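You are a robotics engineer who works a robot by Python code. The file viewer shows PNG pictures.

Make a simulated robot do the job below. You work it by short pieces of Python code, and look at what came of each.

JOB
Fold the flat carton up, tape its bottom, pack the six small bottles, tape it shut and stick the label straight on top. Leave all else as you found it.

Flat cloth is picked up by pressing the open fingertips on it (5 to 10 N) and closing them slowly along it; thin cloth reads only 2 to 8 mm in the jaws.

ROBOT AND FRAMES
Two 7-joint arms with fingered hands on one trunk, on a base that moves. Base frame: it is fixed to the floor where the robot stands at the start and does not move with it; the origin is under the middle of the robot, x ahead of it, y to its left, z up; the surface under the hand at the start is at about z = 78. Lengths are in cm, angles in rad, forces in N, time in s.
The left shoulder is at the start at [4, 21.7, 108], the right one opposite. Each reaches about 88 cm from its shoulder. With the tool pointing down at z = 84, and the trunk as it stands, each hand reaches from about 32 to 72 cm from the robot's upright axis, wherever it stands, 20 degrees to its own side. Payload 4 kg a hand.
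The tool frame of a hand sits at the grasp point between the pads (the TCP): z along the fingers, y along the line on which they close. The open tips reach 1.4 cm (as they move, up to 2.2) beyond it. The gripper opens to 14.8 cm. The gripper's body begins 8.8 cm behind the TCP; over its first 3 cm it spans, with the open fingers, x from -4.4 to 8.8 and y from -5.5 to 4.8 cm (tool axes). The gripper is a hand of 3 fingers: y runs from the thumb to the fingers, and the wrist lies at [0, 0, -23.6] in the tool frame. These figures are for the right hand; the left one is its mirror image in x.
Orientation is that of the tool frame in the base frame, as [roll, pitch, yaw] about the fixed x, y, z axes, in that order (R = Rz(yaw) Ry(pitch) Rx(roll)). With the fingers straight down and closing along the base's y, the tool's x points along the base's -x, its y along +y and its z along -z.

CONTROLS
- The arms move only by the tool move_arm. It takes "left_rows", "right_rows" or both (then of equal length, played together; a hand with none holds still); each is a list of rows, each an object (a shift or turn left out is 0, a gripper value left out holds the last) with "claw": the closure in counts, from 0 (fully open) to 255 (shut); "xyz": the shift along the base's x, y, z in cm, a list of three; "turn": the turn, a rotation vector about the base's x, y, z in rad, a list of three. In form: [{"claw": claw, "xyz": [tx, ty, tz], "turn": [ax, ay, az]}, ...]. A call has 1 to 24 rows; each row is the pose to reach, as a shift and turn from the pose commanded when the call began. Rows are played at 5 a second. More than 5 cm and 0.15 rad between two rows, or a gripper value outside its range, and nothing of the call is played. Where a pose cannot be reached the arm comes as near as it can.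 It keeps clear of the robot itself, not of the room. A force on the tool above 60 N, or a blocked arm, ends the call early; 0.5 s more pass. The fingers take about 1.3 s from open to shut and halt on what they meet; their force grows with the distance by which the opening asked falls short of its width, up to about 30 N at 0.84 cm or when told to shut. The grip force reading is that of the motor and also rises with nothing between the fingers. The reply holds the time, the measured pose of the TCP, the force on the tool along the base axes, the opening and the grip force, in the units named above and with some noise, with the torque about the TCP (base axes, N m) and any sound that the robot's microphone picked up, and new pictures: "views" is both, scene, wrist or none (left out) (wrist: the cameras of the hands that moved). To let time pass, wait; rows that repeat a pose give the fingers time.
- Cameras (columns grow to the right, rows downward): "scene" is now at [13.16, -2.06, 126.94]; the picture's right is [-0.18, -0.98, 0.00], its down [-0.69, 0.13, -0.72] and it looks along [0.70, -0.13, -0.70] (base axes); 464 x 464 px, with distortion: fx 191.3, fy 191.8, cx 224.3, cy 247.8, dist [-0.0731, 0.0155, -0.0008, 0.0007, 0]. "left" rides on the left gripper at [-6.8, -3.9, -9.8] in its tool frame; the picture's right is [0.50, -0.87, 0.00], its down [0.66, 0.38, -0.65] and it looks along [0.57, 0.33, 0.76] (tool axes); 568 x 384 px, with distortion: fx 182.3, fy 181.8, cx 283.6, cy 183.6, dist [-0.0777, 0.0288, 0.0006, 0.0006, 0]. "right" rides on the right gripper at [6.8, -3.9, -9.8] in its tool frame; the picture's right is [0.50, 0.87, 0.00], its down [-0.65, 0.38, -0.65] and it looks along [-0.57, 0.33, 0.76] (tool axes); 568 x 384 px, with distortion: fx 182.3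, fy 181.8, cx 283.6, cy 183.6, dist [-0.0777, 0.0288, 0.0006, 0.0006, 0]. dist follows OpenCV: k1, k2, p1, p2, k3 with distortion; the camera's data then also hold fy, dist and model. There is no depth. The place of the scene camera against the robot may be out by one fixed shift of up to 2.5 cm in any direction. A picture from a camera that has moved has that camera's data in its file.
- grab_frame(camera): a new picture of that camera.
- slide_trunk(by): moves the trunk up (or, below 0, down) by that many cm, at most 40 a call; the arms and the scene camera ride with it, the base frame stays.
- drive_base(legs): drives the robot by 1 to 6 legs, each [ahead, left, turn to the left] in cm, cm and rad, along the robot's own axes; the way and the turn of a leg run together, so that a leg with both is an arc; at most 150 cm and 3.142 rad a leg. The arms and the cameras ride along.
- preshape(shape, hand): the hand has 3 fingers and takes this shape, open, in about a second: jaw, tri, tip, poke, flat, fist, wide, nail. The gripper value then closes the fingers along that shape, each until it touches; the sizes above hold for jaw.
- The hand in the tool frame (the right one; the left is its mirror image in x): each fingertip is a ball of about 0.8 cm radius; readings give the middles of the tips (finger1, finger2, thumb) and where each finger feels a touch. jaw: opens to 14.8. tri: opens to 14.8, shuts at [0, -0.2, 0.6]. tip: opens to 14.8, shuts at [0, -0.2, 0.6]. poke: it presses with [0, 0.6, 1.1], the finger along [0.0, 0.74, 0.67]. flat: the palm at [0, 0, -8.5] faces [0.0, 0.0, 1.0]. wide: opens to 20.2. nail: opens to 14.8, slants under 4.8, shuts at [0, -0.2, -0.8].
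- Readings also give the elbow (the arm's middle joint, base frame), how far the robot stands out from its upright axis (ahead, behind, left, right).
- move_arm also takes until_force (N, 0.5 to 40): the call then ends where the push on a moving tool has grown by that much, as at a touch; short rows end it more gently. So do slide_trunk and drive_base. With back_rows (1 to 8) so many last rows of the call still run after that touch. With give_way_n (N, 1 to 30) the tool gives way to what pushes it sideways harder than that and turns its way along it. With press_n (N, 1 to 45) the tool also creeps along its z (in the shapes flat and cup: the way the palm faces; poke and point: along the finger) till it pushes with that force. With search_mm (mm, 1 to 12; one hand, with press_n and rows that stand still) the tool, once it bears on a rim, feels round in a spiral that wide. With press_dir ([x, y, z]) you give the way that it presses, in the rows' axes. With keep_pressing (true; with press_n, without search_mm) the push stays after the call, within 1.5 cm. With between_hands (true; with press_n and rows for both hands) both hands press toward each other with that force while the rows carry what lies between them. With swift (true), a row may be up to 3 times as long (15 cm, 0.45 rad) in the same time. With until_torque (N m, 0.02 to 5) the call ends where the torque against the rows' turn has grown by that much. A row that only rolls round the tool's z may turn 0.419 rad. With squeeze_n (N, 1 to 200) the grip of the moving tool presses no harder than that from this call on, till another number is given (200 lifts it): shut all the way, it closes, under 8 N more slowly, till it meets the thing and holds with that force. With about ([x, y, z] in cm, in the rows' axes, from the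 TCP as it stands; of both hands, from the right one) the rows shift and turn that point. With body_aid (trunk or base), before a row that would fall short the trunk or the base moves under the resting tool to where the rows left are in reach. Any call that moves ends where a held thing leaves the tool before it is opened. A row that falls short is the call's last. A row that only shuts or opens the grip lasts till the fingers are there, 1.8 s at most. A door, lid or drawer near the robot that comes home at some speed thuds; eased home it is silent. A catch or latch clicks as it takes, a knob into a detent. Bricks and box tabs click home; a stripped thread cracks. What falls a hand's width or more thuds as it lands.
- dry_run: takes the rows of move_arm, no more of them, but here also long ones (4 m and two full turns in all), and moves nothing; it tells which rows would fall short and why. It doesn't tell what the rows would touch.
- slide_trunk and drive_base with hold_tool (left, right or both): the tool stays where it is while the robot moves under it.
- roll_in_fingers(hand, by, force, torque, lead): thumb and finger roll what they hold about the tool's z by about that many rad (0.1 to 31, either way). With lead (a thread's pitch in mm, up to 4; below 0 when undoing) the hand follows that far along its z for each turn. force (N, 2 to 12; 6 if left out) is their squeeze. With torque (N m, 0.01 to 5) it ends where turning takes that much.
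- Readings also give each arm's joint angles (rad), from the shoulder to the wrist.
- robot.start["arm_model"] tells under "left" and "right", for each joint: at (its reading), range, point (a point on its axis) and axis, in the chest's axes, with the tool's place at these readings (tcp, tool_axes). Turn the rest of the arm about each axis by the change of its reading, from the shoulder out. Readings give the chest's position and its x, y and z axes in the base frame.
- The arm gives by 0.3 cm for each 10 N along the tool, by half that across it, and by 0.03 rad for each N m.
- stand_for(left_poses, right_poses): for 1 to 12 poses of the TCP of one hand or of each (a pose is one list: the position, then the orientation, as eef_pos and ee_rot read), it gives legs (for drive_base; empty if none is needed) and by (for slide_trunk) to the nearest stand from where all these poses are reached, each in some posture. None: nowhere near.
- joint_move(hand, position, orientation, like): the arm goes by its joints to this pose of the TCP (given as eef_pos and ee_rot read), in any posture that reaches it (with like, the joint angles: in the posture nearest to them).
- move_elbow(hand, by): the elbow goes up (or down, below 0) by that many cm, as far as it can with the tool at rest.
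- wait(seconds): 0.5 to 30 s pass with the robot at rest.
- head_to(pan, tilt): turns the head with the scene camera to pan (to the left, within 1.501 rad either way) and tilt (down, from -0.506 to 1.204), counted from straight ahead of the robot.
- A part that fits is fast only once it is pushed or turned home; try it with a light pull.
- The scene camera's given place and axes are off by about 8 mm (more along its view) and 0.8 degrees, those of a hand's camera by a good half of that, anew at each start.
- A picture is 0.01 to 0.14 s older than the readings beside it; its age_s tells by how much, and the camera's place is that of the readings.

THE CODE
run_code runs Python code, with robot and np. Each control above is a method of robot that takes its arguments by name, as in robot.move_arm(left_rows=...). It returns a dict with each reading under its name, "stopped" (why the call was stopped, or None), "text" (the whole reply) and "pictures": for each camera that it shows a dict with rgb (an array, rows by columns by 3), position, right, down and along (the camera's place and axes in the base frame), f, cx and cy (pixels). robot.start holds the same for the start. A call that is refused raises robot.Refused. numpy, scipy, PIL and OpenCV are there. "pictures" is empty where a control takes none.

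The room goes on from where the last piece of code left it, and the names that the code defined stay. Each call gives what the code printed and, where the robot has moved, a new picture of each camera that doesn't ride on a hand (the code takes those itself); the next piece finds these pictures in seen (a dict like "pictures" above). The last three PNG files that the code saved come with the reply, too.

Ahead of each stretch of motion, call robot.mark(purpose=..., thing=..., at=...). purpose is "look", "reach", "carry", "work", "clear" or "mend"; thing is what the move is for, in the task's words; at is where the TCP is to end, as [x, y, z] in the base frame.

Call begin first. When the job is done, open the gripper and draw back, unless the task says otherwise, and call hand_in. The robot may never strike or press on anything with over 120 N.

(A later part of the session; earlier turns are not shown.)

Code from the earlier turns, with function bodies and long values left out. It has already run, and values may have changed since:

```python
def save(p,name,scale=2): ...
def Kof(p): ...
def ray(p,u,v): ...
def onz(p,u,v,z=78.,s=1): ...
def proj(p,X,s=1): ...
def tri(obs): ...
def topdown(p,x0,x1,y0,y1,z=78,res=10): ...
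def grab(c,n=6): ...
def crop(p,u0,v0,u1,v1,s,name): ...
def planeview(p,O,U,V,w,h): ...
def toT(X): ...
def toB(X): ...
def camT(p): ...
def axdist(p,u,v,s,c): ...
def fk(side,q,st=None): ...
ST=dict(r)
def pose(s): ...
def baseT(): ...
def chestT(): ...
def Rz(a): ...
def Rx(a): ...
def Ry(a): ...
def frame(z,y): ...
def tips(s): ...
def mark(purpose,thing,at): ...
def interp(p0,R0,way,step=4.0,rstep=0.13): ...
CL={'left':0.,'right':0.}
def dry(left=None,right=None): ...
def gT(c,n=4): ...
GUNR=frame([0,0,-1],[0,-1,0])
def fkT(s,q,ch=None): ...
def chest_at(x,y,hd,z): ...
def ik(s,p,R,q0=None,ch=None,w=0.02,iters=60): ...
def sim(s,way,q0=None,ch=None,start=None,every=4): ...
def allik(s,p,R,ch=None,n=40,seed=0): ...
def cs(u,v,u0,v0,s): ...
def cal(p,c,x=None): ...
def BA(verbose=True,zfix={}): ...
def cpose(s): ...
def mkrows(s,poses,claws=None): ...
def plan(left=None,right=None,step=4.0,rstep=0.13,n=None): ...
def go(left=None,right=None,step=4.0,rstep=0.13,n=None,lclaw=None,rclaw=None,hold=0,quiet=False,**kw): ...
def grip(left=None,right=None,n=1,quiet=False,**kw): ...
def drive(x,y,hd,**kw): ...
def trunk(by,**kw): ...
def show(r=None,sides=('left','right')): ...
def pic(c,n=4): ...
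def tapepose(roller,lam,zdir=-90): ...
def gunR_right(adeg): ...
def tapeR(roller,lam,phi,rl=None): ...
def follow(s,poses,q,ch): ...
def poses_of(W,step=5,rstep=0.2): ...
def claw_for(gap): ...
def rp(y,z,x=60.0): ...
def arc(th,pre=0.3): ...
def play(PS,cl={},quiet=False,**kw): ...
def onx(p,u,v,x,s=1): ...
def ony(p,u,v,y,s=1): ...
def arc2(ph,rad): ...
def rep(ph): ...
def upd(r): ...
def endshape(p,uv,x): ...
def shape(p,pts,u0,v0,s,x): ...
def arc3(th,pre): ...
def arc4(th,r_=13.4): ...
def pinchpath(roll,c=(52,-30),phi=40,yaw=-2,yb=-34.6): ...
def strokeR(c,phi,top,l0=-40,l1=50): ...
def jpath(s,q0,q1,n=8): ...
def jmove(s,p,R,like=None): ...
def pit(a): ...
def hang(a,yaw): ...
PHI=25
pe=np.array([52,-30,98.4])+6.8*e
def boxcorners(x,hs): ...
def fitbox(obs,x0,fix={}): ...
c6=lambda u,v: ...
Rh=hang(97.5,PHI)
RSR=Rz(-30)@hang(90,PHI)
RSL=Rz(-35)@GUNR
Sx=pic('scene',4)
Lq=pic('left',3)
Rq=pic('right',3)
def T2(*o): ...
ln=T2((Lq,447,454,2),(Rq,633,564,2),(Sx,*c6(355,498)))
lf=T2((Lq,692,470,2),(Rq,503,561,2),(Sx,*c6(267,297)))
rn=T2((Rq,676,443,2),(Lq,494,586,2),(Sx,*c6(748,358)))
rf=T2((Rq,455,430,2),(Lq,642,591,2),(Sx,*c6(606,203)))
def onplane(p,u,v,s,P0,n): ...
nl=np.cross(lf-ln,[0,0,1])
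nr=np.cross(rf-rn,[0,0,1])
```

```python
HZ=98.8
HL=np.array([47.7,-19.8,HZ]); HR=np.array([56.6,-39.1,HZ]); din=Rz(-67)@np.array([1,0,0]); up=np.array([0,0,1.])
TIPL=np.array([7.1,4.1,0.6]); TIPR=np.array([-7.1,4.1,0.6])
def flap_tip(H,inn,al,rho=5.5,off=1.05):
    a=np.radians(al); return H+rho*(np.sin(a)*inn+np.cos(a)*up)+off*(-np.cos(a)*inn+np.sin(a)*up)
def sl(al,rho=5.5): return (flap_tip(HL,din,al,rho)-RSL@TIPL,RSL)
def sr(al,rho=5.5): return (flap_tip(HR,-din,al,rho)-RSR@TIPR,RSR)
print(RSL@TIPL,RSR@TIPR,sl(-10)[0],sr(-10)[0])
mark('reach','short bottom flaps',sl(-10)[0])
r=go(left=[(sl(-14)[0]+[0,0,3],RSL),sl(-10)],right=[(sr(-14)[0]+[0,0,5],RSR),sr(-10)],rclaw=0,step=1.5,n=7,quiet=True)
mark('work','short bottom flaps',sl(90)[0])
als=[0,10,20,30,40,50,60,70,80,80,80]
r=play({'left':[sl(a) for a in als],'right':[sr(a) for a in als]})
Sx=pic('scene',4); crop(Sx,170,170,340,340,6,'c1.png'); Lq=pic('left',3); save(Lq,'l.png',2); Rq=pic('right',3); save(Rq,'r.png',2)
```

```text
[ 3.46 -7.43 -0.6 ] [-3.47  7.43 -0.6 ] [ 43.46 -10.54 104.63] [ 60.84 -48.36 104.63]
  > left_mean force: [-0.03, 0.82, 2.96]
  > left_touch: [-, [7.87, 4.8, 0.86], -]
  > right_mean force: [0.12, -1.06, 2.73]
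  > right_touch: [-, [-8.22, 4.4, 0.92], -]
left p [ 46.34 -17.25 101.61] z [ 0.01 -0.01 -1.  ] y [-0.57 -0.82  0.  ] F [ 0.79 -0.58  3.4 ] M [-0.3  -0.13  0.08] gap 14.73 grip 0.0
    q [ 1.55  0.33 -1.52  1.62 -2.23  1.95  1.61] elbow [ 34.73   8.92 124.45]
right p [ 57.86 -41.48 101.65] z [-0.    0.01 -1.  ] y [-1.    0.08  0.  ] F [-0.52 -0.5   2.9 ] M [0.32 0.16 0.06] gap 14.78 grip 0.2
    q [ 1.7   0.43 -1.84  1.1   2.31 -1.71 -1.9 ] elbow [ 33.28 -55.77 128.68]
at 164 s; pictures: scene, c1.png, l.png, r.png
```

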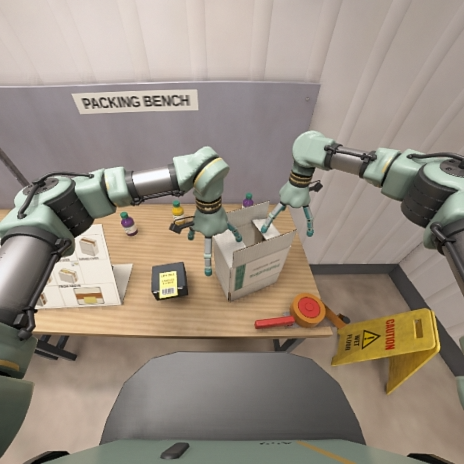

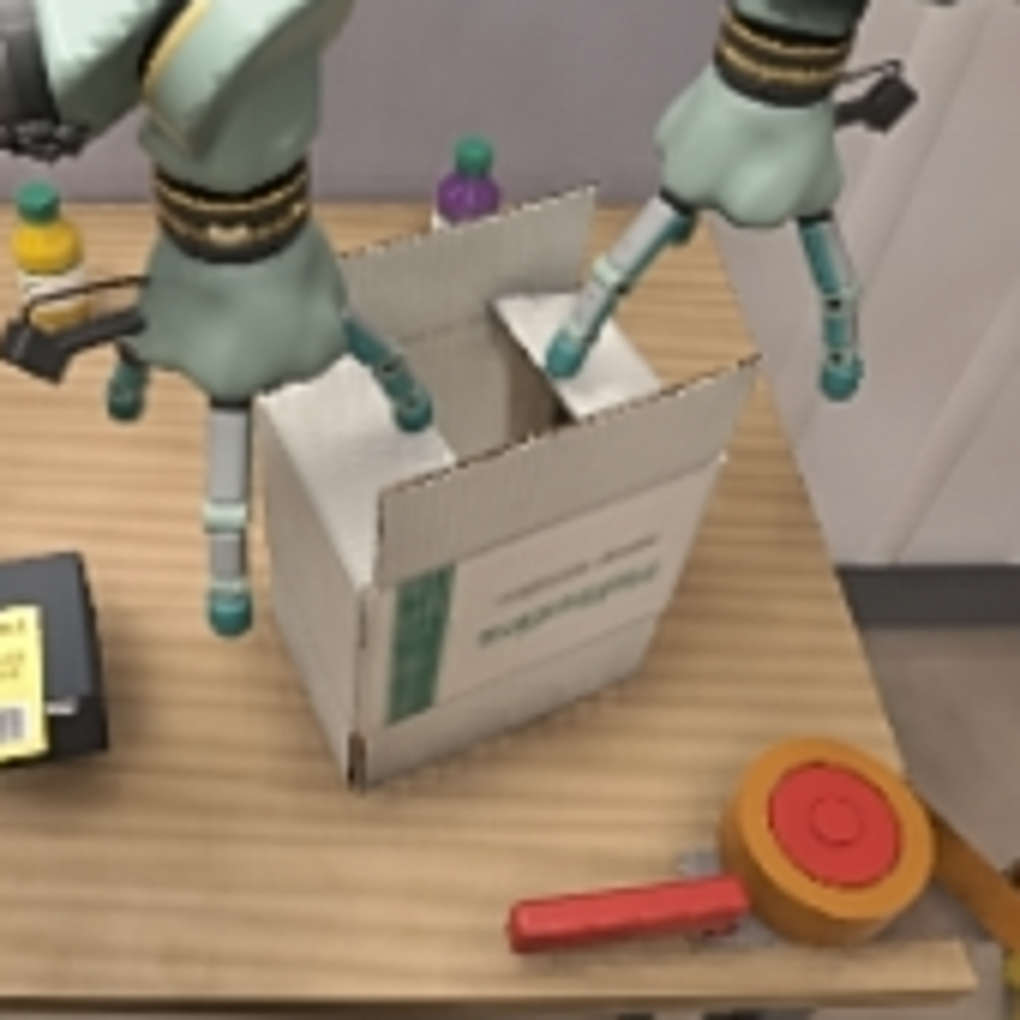

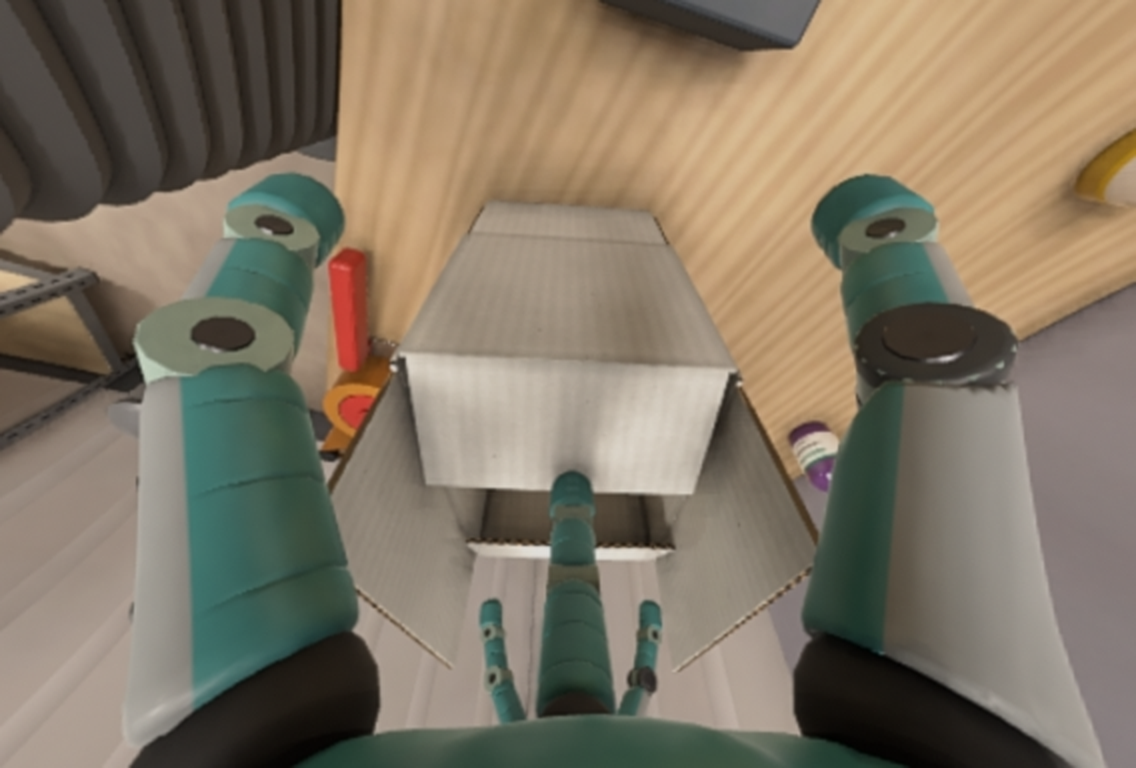

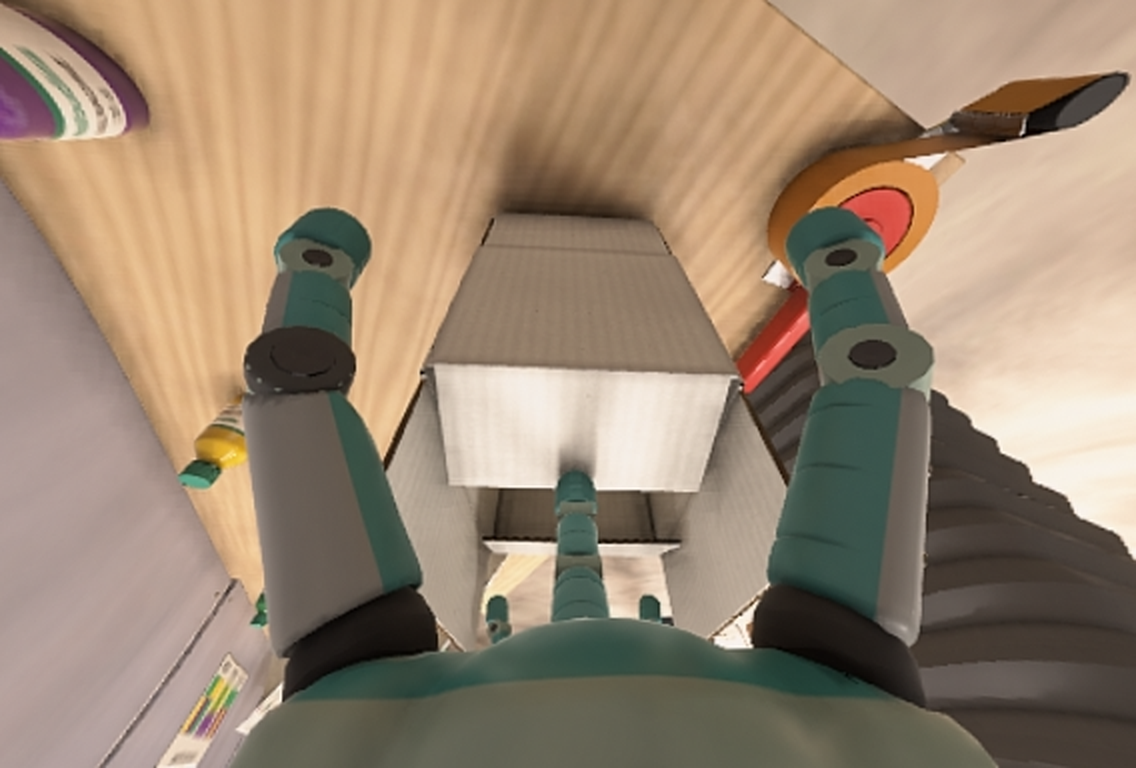

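```python
def fr():
    return toT(ST['left_mean force']),toT(ST['right_mean force'])
al=80
mark('work','short bottom flaps',sl(135)[0])
for a2 in (98,112,124,136):
    als=[(al+a2)/2,a2,a2,a2]
    r=play({'left':[sl(a) for a in als],'right':[sr(a) for a in als]},quiet=True); al=a2
    Fl,Fr=fr(); print(al,Fl,Fr,ST.get('left_touch'),ST.get('right_touch'))
    if r['stopped'] or max(np.linalg.norm(Fl),np.linalg.norm(Fr))>6: break
Sx=pic('scene',4); crop(Sx,170,170,340,340,6,'c1.png'); Lq=pic('left',3); save(Lq,'l.png',2)
```

```text
98 [ 0.71 -1.36  3.49] [-1.08  1.44  3.19] [None, [7.09, 4.07, 1.16], None] [None, [-6.99, 3.99, 1.31], None]
112 [ 0.34 -0.98  2.55] [-0.05  1.29  2.61] [None, [6.75, 3.9, 1.26], None] [None, [-6.78, 4.0, 1.15], None]
124 [-0.09 -0.01  3.43] [0.27 0.1  3.37] [None, [6.79, 3.91, 1.12], None] [None, [-6.77, 3.91, 1.12], None]
136 [ 0.11 -0.55  3.36] [0.27 0.28 2.84] [None, [6.84, 3.94, 1.04], None] [None, [-6.77, 3.99, 1.02], None]
at 169 s; pictures: scene, c1.png, l.png
```

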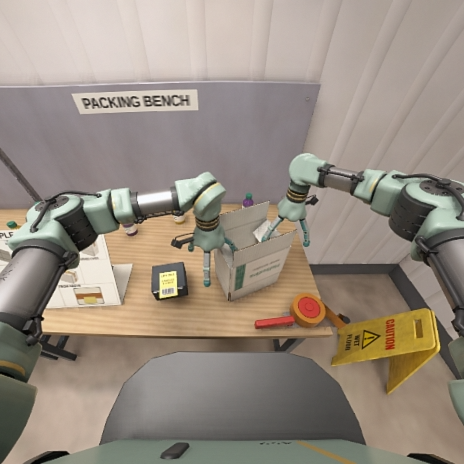

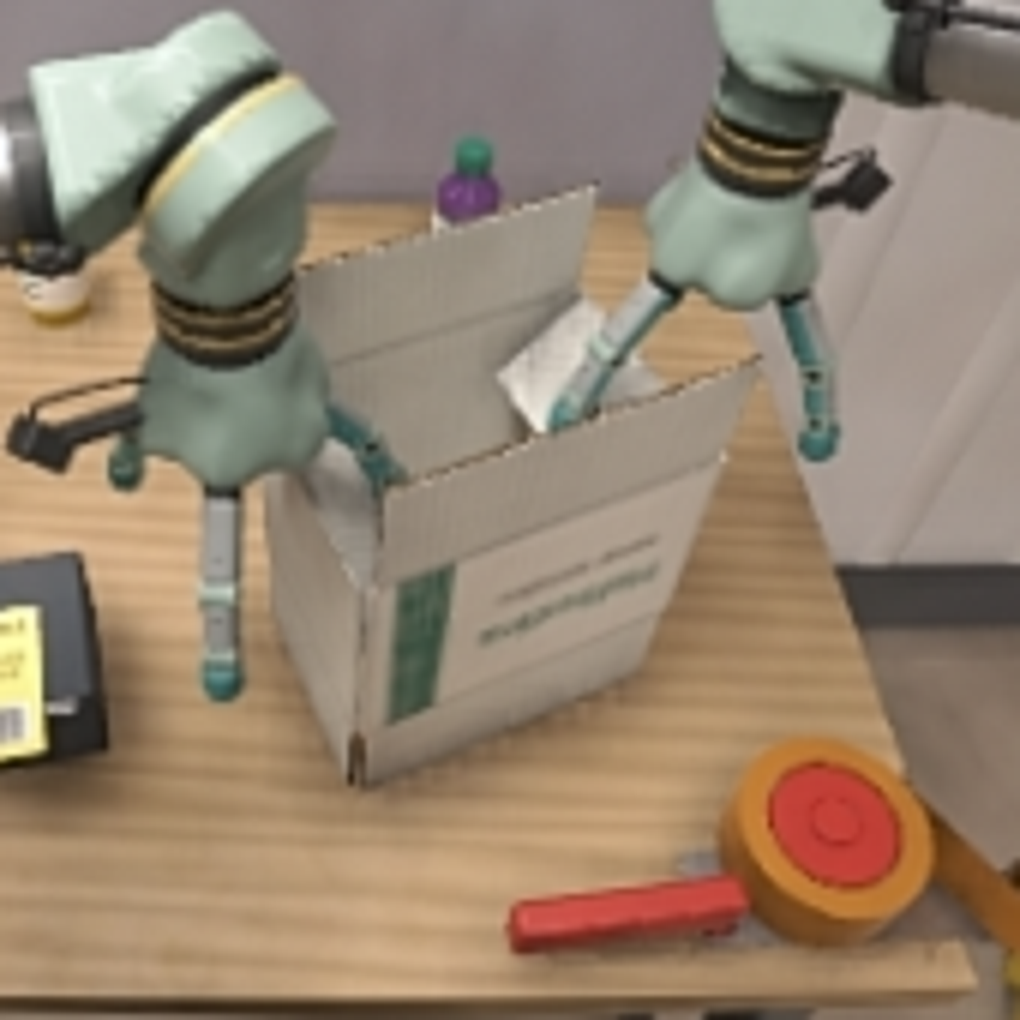

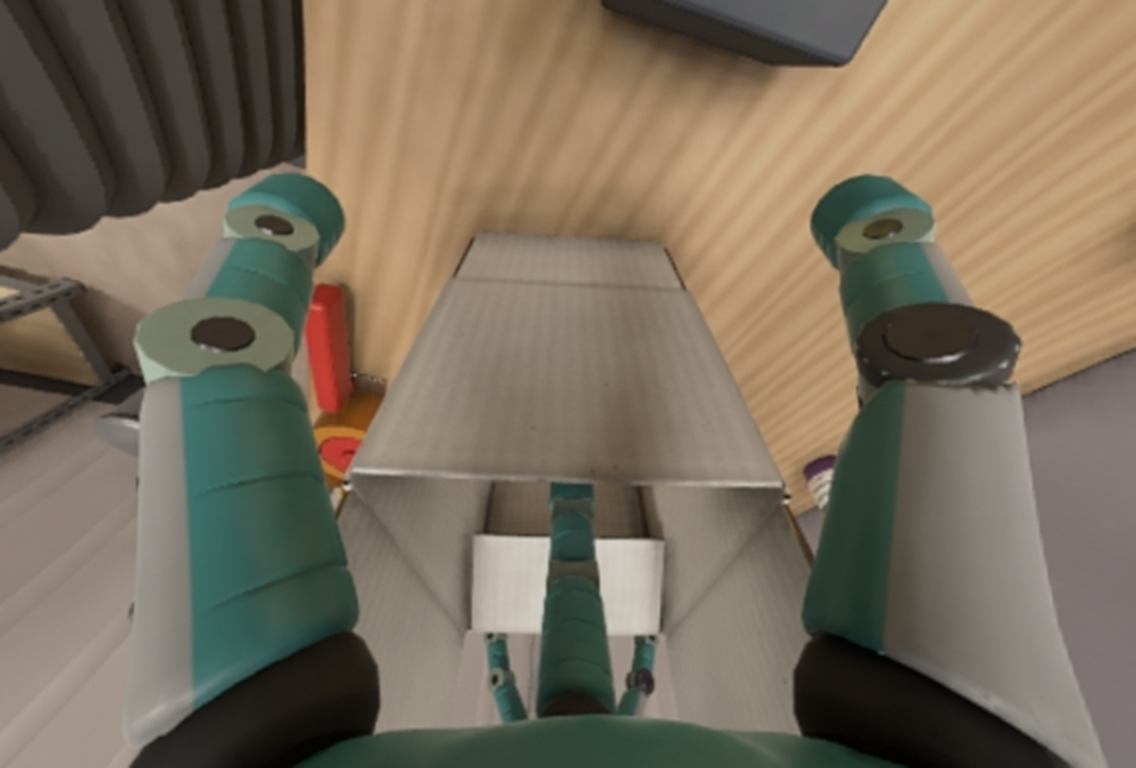

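```python
mark('clear','short bottom flaps',sl(60)[0])
als=[128,120,112,104,97,90,84,78,72,66,60,60,60]
r=play({'left':[sl(a) for a in als],'right':[sr(a) for a in als]})
Sx=pic('scene',4); crop(Sx,170,170,340,340,6,'c1.png'); Lq=pic('left',3); save(Lq,'l.png',2); Rq=pic('right',3); save(Rq,'r.png',2)
```

```text
> left_mean force: [-0.01, 0.22, 0.03]
  > right_mean force: [0.16, -0.15, -0.05]
left p [ 45.85 -16.18 103.18] z [-0.  0. -1.] y [-0.57 -0.82 -0.  ] F [ 0.44 -0.81 -0.1 ] M [-0.03  0.02 -0.02] gap 14.74 grip 0.0
    q [ 1.57  0.35 -1.51  1.64 -2.23  1.99  1.6 ] elbow [ 34.49   9.71 125.64]
right p [ 58.39 -42.67 103.02] z [ 0.  0. -1.] y [-1.    0.09 -0.  ] F [0.11 0.49 0.6 ] M [0.01 0.04 0.01] gap 14.66 grip 0.1
    q [ 1.72  0.43 -1.85  1.08  2.33 -1.74 -1.91] elbow [ 33.33 -55.97 129.67]
at 172 s; pictures: scene, c1.png, l.png, r.png
```

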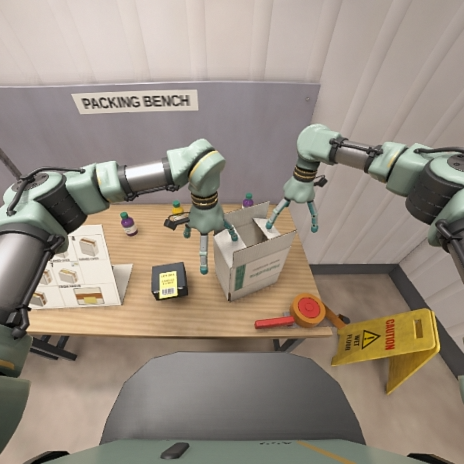

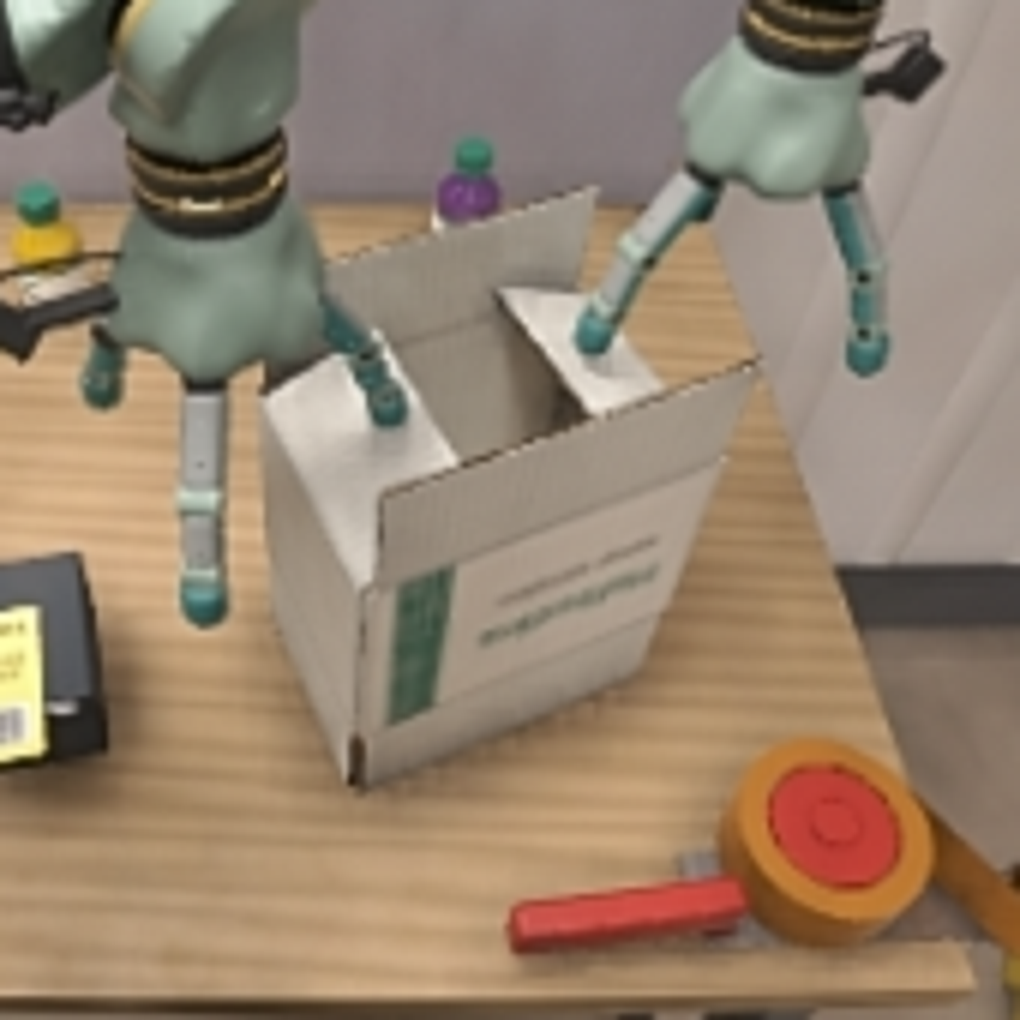

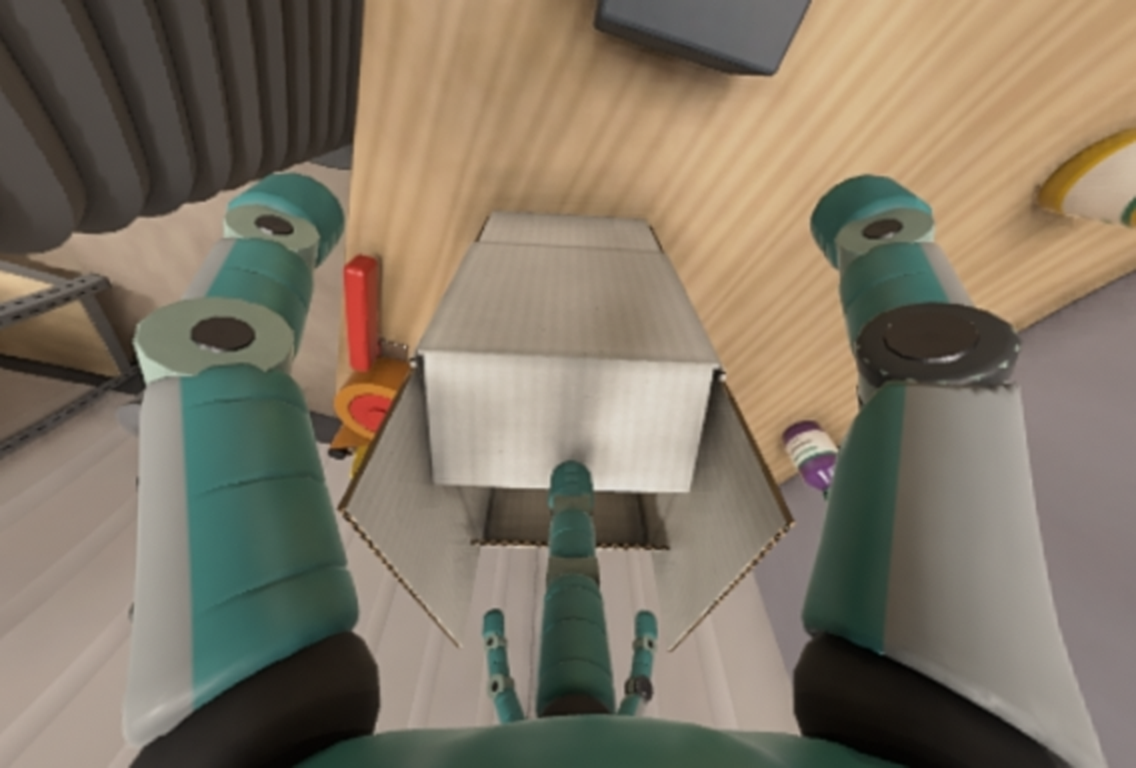

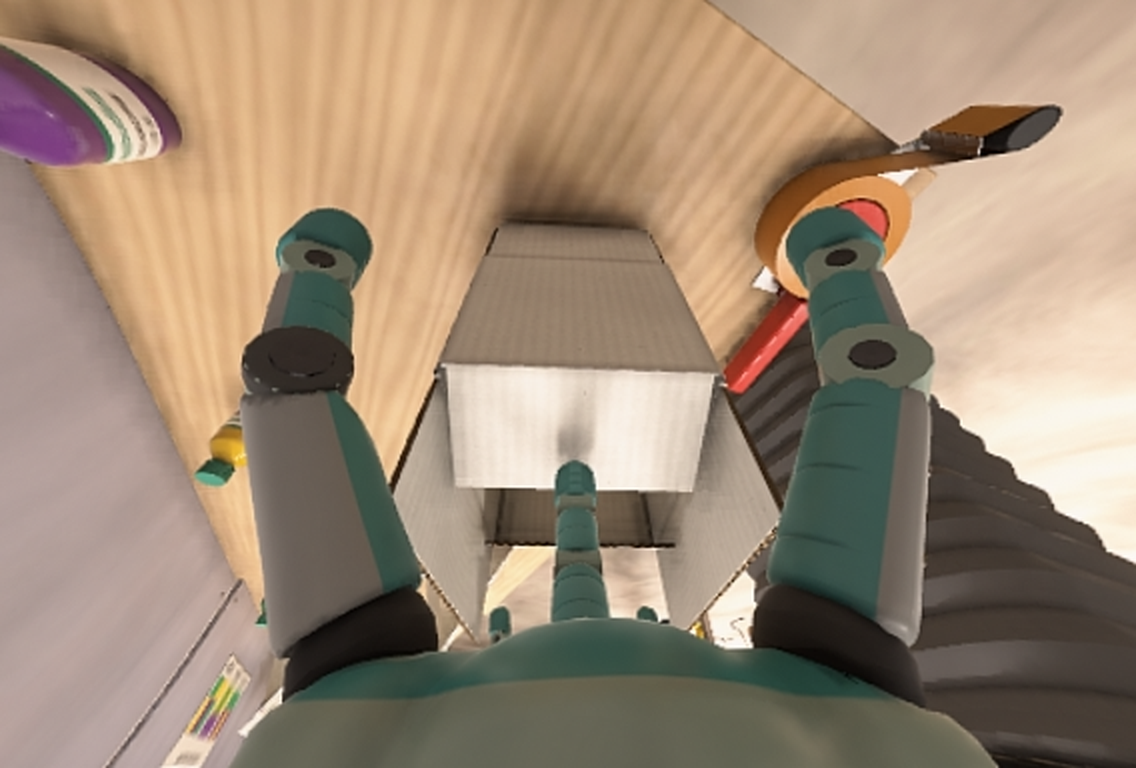

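```python
crop(Rq,435,35,545,115,11,'c1.png')
ch=chest_at(-9,-24,0,131)
GP1=np.array([36.4,-49.4,81.2])
for dz in (-8,0):
  o=[a for a in allik('right',GP1,gunR_right(-93+dz),ch,40) if a[1][2]>100]
  for q,e_,m in sorted(o,key=lambda a:-a[2]):
    if q[5]<0: print(dz,q,e_,round(m,2))
BC=np.array([52.2,-29.5,0]); PHI=24
d=Rz(PHI)@np.array([0,1.,0]); e=Rz(PHI)@np.array([1.,0,0])
def holdR(tau,phi=None):
    phi=PHI if phi is None else phi
    return Rz(phi)@Rx(-tau)@Rz(-60)@GUNR
print(holdR(55)[:,2], holdR(0)@TIPL)
def holdpose(al,tau,rho,s_end=8.3,c=None,hz=None,phi=None):
    c=BC if c is None else c; hz=HZ+0.3 if hz is None else hz; phi=PHI if phi is None else phi
    a=np.radians(al); lat=7.2-rho*np.sin(a)+1.0*np.cos(a); h=hz+rho*np.cos(a)+1.0*np.sin(a); r_=lat/0.866
    R=holdR(tau,phi); zt=0.6 if r_<8.2 else 0.6-1.8*((r_-8.2)/2.7)**1.5
    mid=R@np.array([-0.433*r_,-0.25*r_,zt])
    return np.array([c[0],c[1],h])+Rz(phi)@np.array([0,s_end,0])-mid,R,r_
ql=np.array(ST['left_joint angles'])
W=[(pose('left')[0]+[-4,-2.5,6],pose('left')[1]),(holdpose(-8,35,5.5)[0]+[0,0,5],holdR(35))]+[holdpose(a,t,rh)[:2] for a,t,rh in ((-8,35,5.5),(45,45,5),(90,55,4.3))]
f=follow('left',poses_of(W,3,0.12),ql,ch); print(f[0]); print(f[2][::2]); print(f[1][::2])
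```

```text
-8 [ 0.48 -0.36  0.65  1.61  0.23 -2.23  1.84] [ 13.07 -34.4  101.37] 0.04
-8 [ 1.53 -0.36  2.49  1.61 -1.27 -0.74  0.55] [ 29.49 -34.37 127.27] 0.04
-8 [ 0.53  0.59 -0.77  1.61  1.44 -2.    2.97] [ 12.78 -64.31 105.23] 0.03
-8 [ 1.51 -0.38  2.47  1.61 -1.24 -0.77  0.56] [ 29.29 -33.92 126.9 ] 0.03
0 [ 1.05  0.75 -1.64  1.61  1.54 -1.39  2.88] [ 19.64 -68.33 116.64] 0.12
0 [ 1.08  0.75 -1.7   1.61  1.55 -1.35  2.89] [ 20.12 -68.27 117.39] 0.12
0 [ 0.45 -0.32  0.57  1.61  0.32 -2.29  1.8 ] [ 12.44 -35.66 100.55] 0.08
0 [ 1.54 -0.34  2.53  1.61 -1.3  -0.7   0.39] [ 29.75 -35.05 127.79] 0.03
[ 0.33 -0.75 -0.57] [ 3.33 -7.49 -0.6 ]
0.6243060489982142
[[ 1.57  0.33 -1.52  1.58 -2.22  1.98  1.56]
 [ 1.49  0.36 -1.38  1.56 -2.22  1.81  1.57]
 [ 1.39  0.37 -1.25  1.52 -2.22  1.62  1.57]
 [ 1.28  0.36 -1.17  1.49 -2.22  1.46  1.55]
 [ 1.12  0.45 -1.1   1.59 -2.22  1.31  1.55]
 [ 0.86  0.53 -0.95  1.62 -2.1   1.01  1.42]]
[[ 30.34   6.72 131.38]
 [ 29.98   7.78 128.92]
 [ 29.55   8.16 125.9 ]
 [ 28.93   7.95 122.45]
 [ 26.11  11.31 117.72]
 [ 20.92  14.13 111.29]]
at 172 s; pictures: c1.png
```

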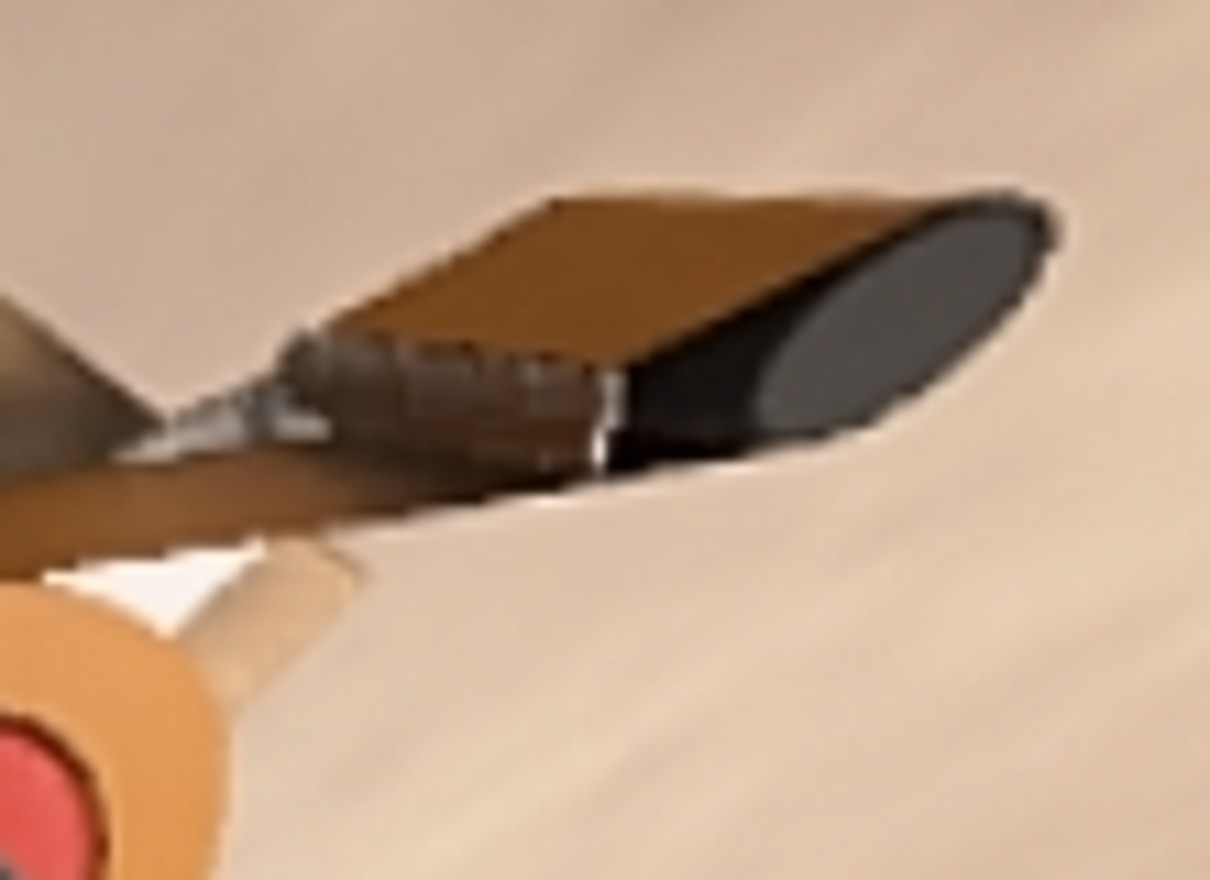

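```python
print(onz(Rq,*cs(620,368,435,35,11)[:2],83.3),onz(Rq,*cs(905,320,435,35,11)[:2],83.3))
mark('reach','long bottom flaps',holdpose(-8,35,5.5)[0])
r=trunk(6.3)
r=drive(-9,-24,0)
r=upd(robot.preshape(shape='wide',hand='left')); CL['left']=0; print(ST['left_fingertips'],ST['left_finger_gap'])
hp=holdpose(-8,35,5.5); print(hp[0],hp[2])
R35=holdR(35)
TW=np.array(ST['left_fingertips']); mid=R35@((TW[0]+TW[2])/2)
P_pre=BC+d*8.3+[0,0,108.5]-mid
p,R=pose('right')
r=go(left=[(P_pre,R35)],right=[(np.array([48,-52,108]),Rz(-90)@R)],step=3,hold=1); print(tips('left'))
Sx=pic('scene',4); crop(Sx,170,160,340,330,6,'c1.png'); Lq=pic('left',3); save(Lq,'l.png',2); Rq=pic('right',3); save(Rq,'r.png',2)
```

```text
[ 33.99 -59.15  83.3 ] [ 31.45 -60.67  83.3 ]
chest [ -3.94 -21.7  131.25] None
base [ -8.55 -24.15] 0.08594366926962356 None
[[-9.32, 5.38, -1.04], [9.51, 5.57, -1.1], [-0.12, -10.91, -1.37]] 20.05
[ 50.7  -26.14 106.82] 10.34147820325858
left p [ 50.84 -26.67 110.68] z [ 0.23 -0.53 -0.82] y [-0.62 -0.73  0.29] F [-0.65 -0.16  0.7 ] M [-0.02 -0.01  0.03] gap 20.05 grip 0.0
    q [ 1.3   0.37 -1.17  1.53 -2.22  1.47  1.59] elbow [ 29.51   7.83 123.21]
right p [ 47.99 -52.09 108.09] z [-0.01  0.   -1.  ] y [0.08 1.   0.  ] F [-0.51  0.01 -0.7 ] M [ 0.03  0.03 -0.01] gap 14.66 grip 0.0
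    q [ 1.9   0.66 -2.15  1.45  2.32 -1.48 -0.4 ] elbow [ 24.57 -66.42 139.67]
[[ 40.29 -25.91 108.48]
 [ 54.23 -34.35 117.91]
 [ 57.27 -18.02 108.74]]
at 180 s; pictures: scene, c1.png, l.png, r.png
```

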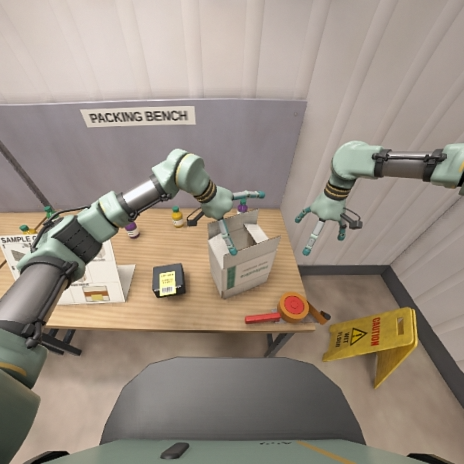

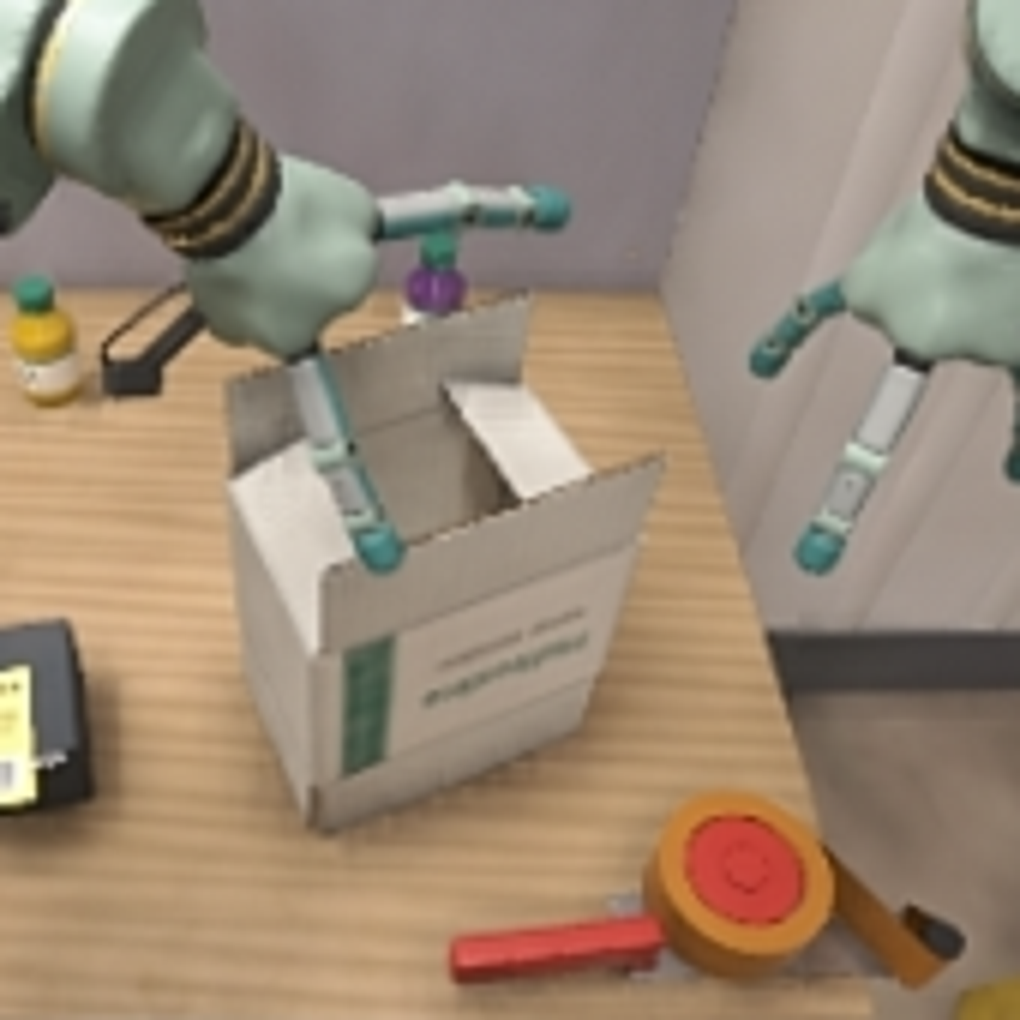

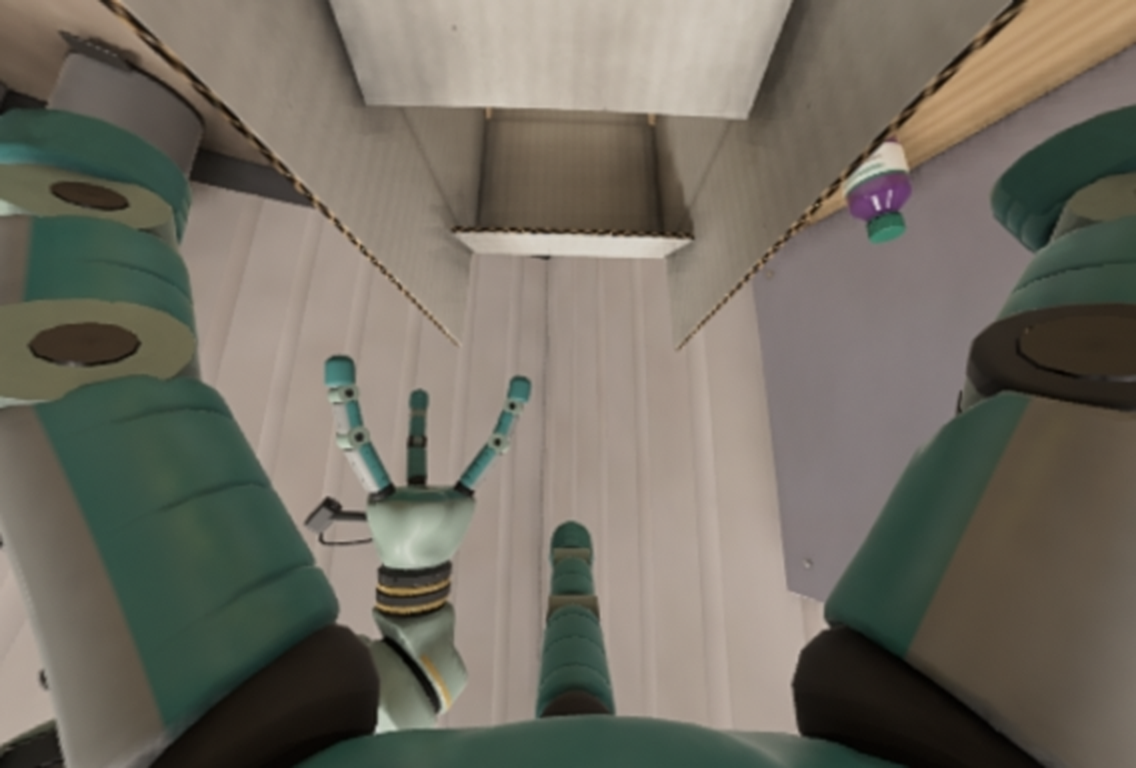

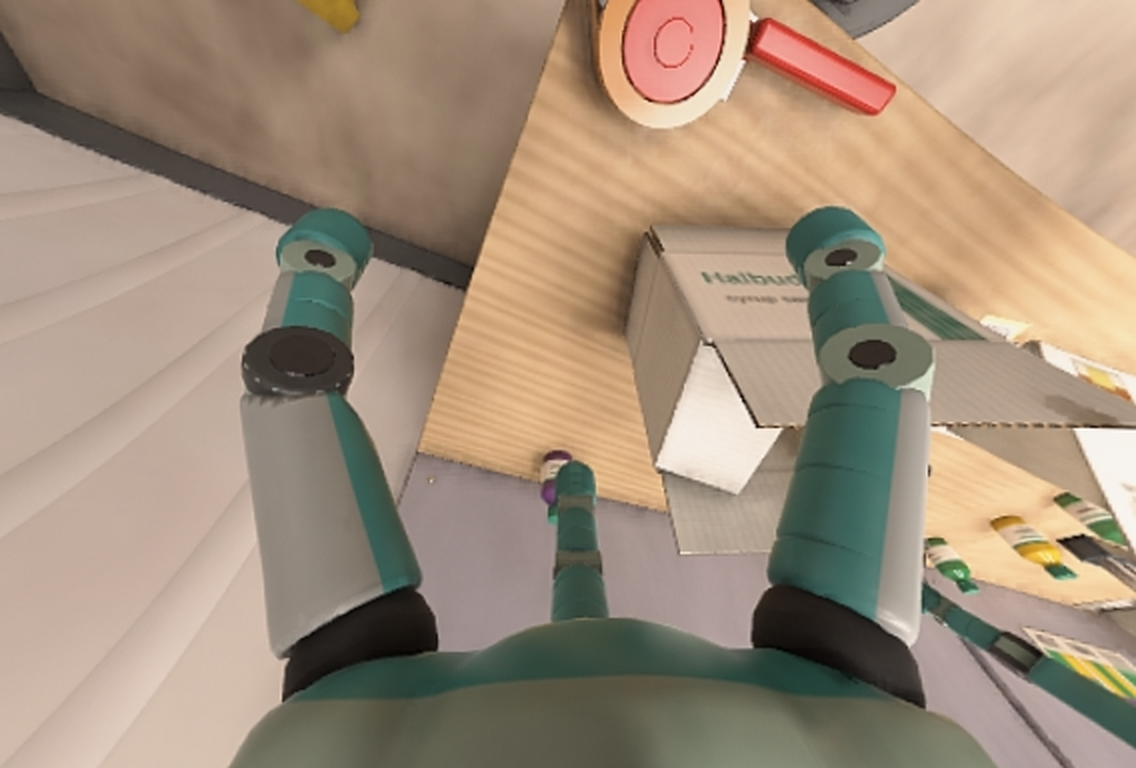

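```python
for uv in [(100,0),(459,346),(1022,0),(677,350)]:
    X=onz(Lq,*uv,105.9,2); print(X,(X-BC)@e,(X-BC)@d)
for uv in [(758,426),(681,553)]:
    X=onz(Rq,*uv,105.9,2); print(X,(X-BC)@e,(X-BC)@d)
def wclaw(r_): return float(np.clip(255*(1-(2*r_-1.6)/20.2),0,255))
mark('work','long bottom flaps',holdpose(90,55,4.3)[0])
seq=[(-14,35,6.3),(-8,35,6.0),(2,36,6.0),(12,38,5.8),(22,40,5.6),(32,42,5.4),(42,44,5.2),(42,44,5.2),(42,44,5.2)]
HP=[holdpose(*s_) for s_ in seq]
r=go(left=[HP[0][:2]],step=1.5,quiet=True)
r=play({'left':[h[:2] for h in HP[1:]]},{'left':[wclaw(h[2]) for h in HP[1:]]}); CL['left']=wclaw(HP[-1][2]); print(tips('left'))
Sx=pic('scene',4); crop(Sx,170,160,340,330,6,'c1.png'); Lq=pic('left',3); save(Lq,'l.png',2); Rq=pic('right',3); save(Rq,'r.png',2)
```

```text
[ 40.52 -23.77 105.9 ] -8.339659058199542 9.990564362505989
[ 49.36 -42.8  105.9 ] -8.006905844658526 -10.997179569229429
[ 55.14 -17.02 105.9 ] 7.758552542746276 10.20869050545346
[ 64.38 -36.52 105.9 ] 8.274504782897706 -11.372864702012235
[ 49.52 -40.97 105.9 ] -7.112973020886183 -9.391771640976474
[ 64.12 -34.97 105.9 ] 8.66856823675547 -9.846672640546624
left off target by [ 0.18 -0.01  1.03]
  > left_mean force: [-0.15, -0.38, 16.62]
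  > left_touch: [[-5.99, 4.16, -2.91], -, [-0.2, -8.07, -0.77]]
  > right_mean force: [-0.13, 0.14, 0.06]
left p [ 49.59 -23.24 106.89] z [ 0.3  -0.63 -0.72] y [-0.65 -0.68  0.33] F [ 0.72 -0.46 16.1 ] M [ 0.82 -0.34 -0.19] gap 14.01 grip 19.6
    q [ 1.1   0.51 -1.08  1.68 -2.22  1.27  1.57] elbow [ 25.47  12.91 117.5 ]
[[ 41.76 -24.59 104.38]
 [ 51.22 -27.22 109.29]
 [ 55.45 -17.35 103.75]]
at 184 s; pictures: scene, c1.png, l.png, r.png
```

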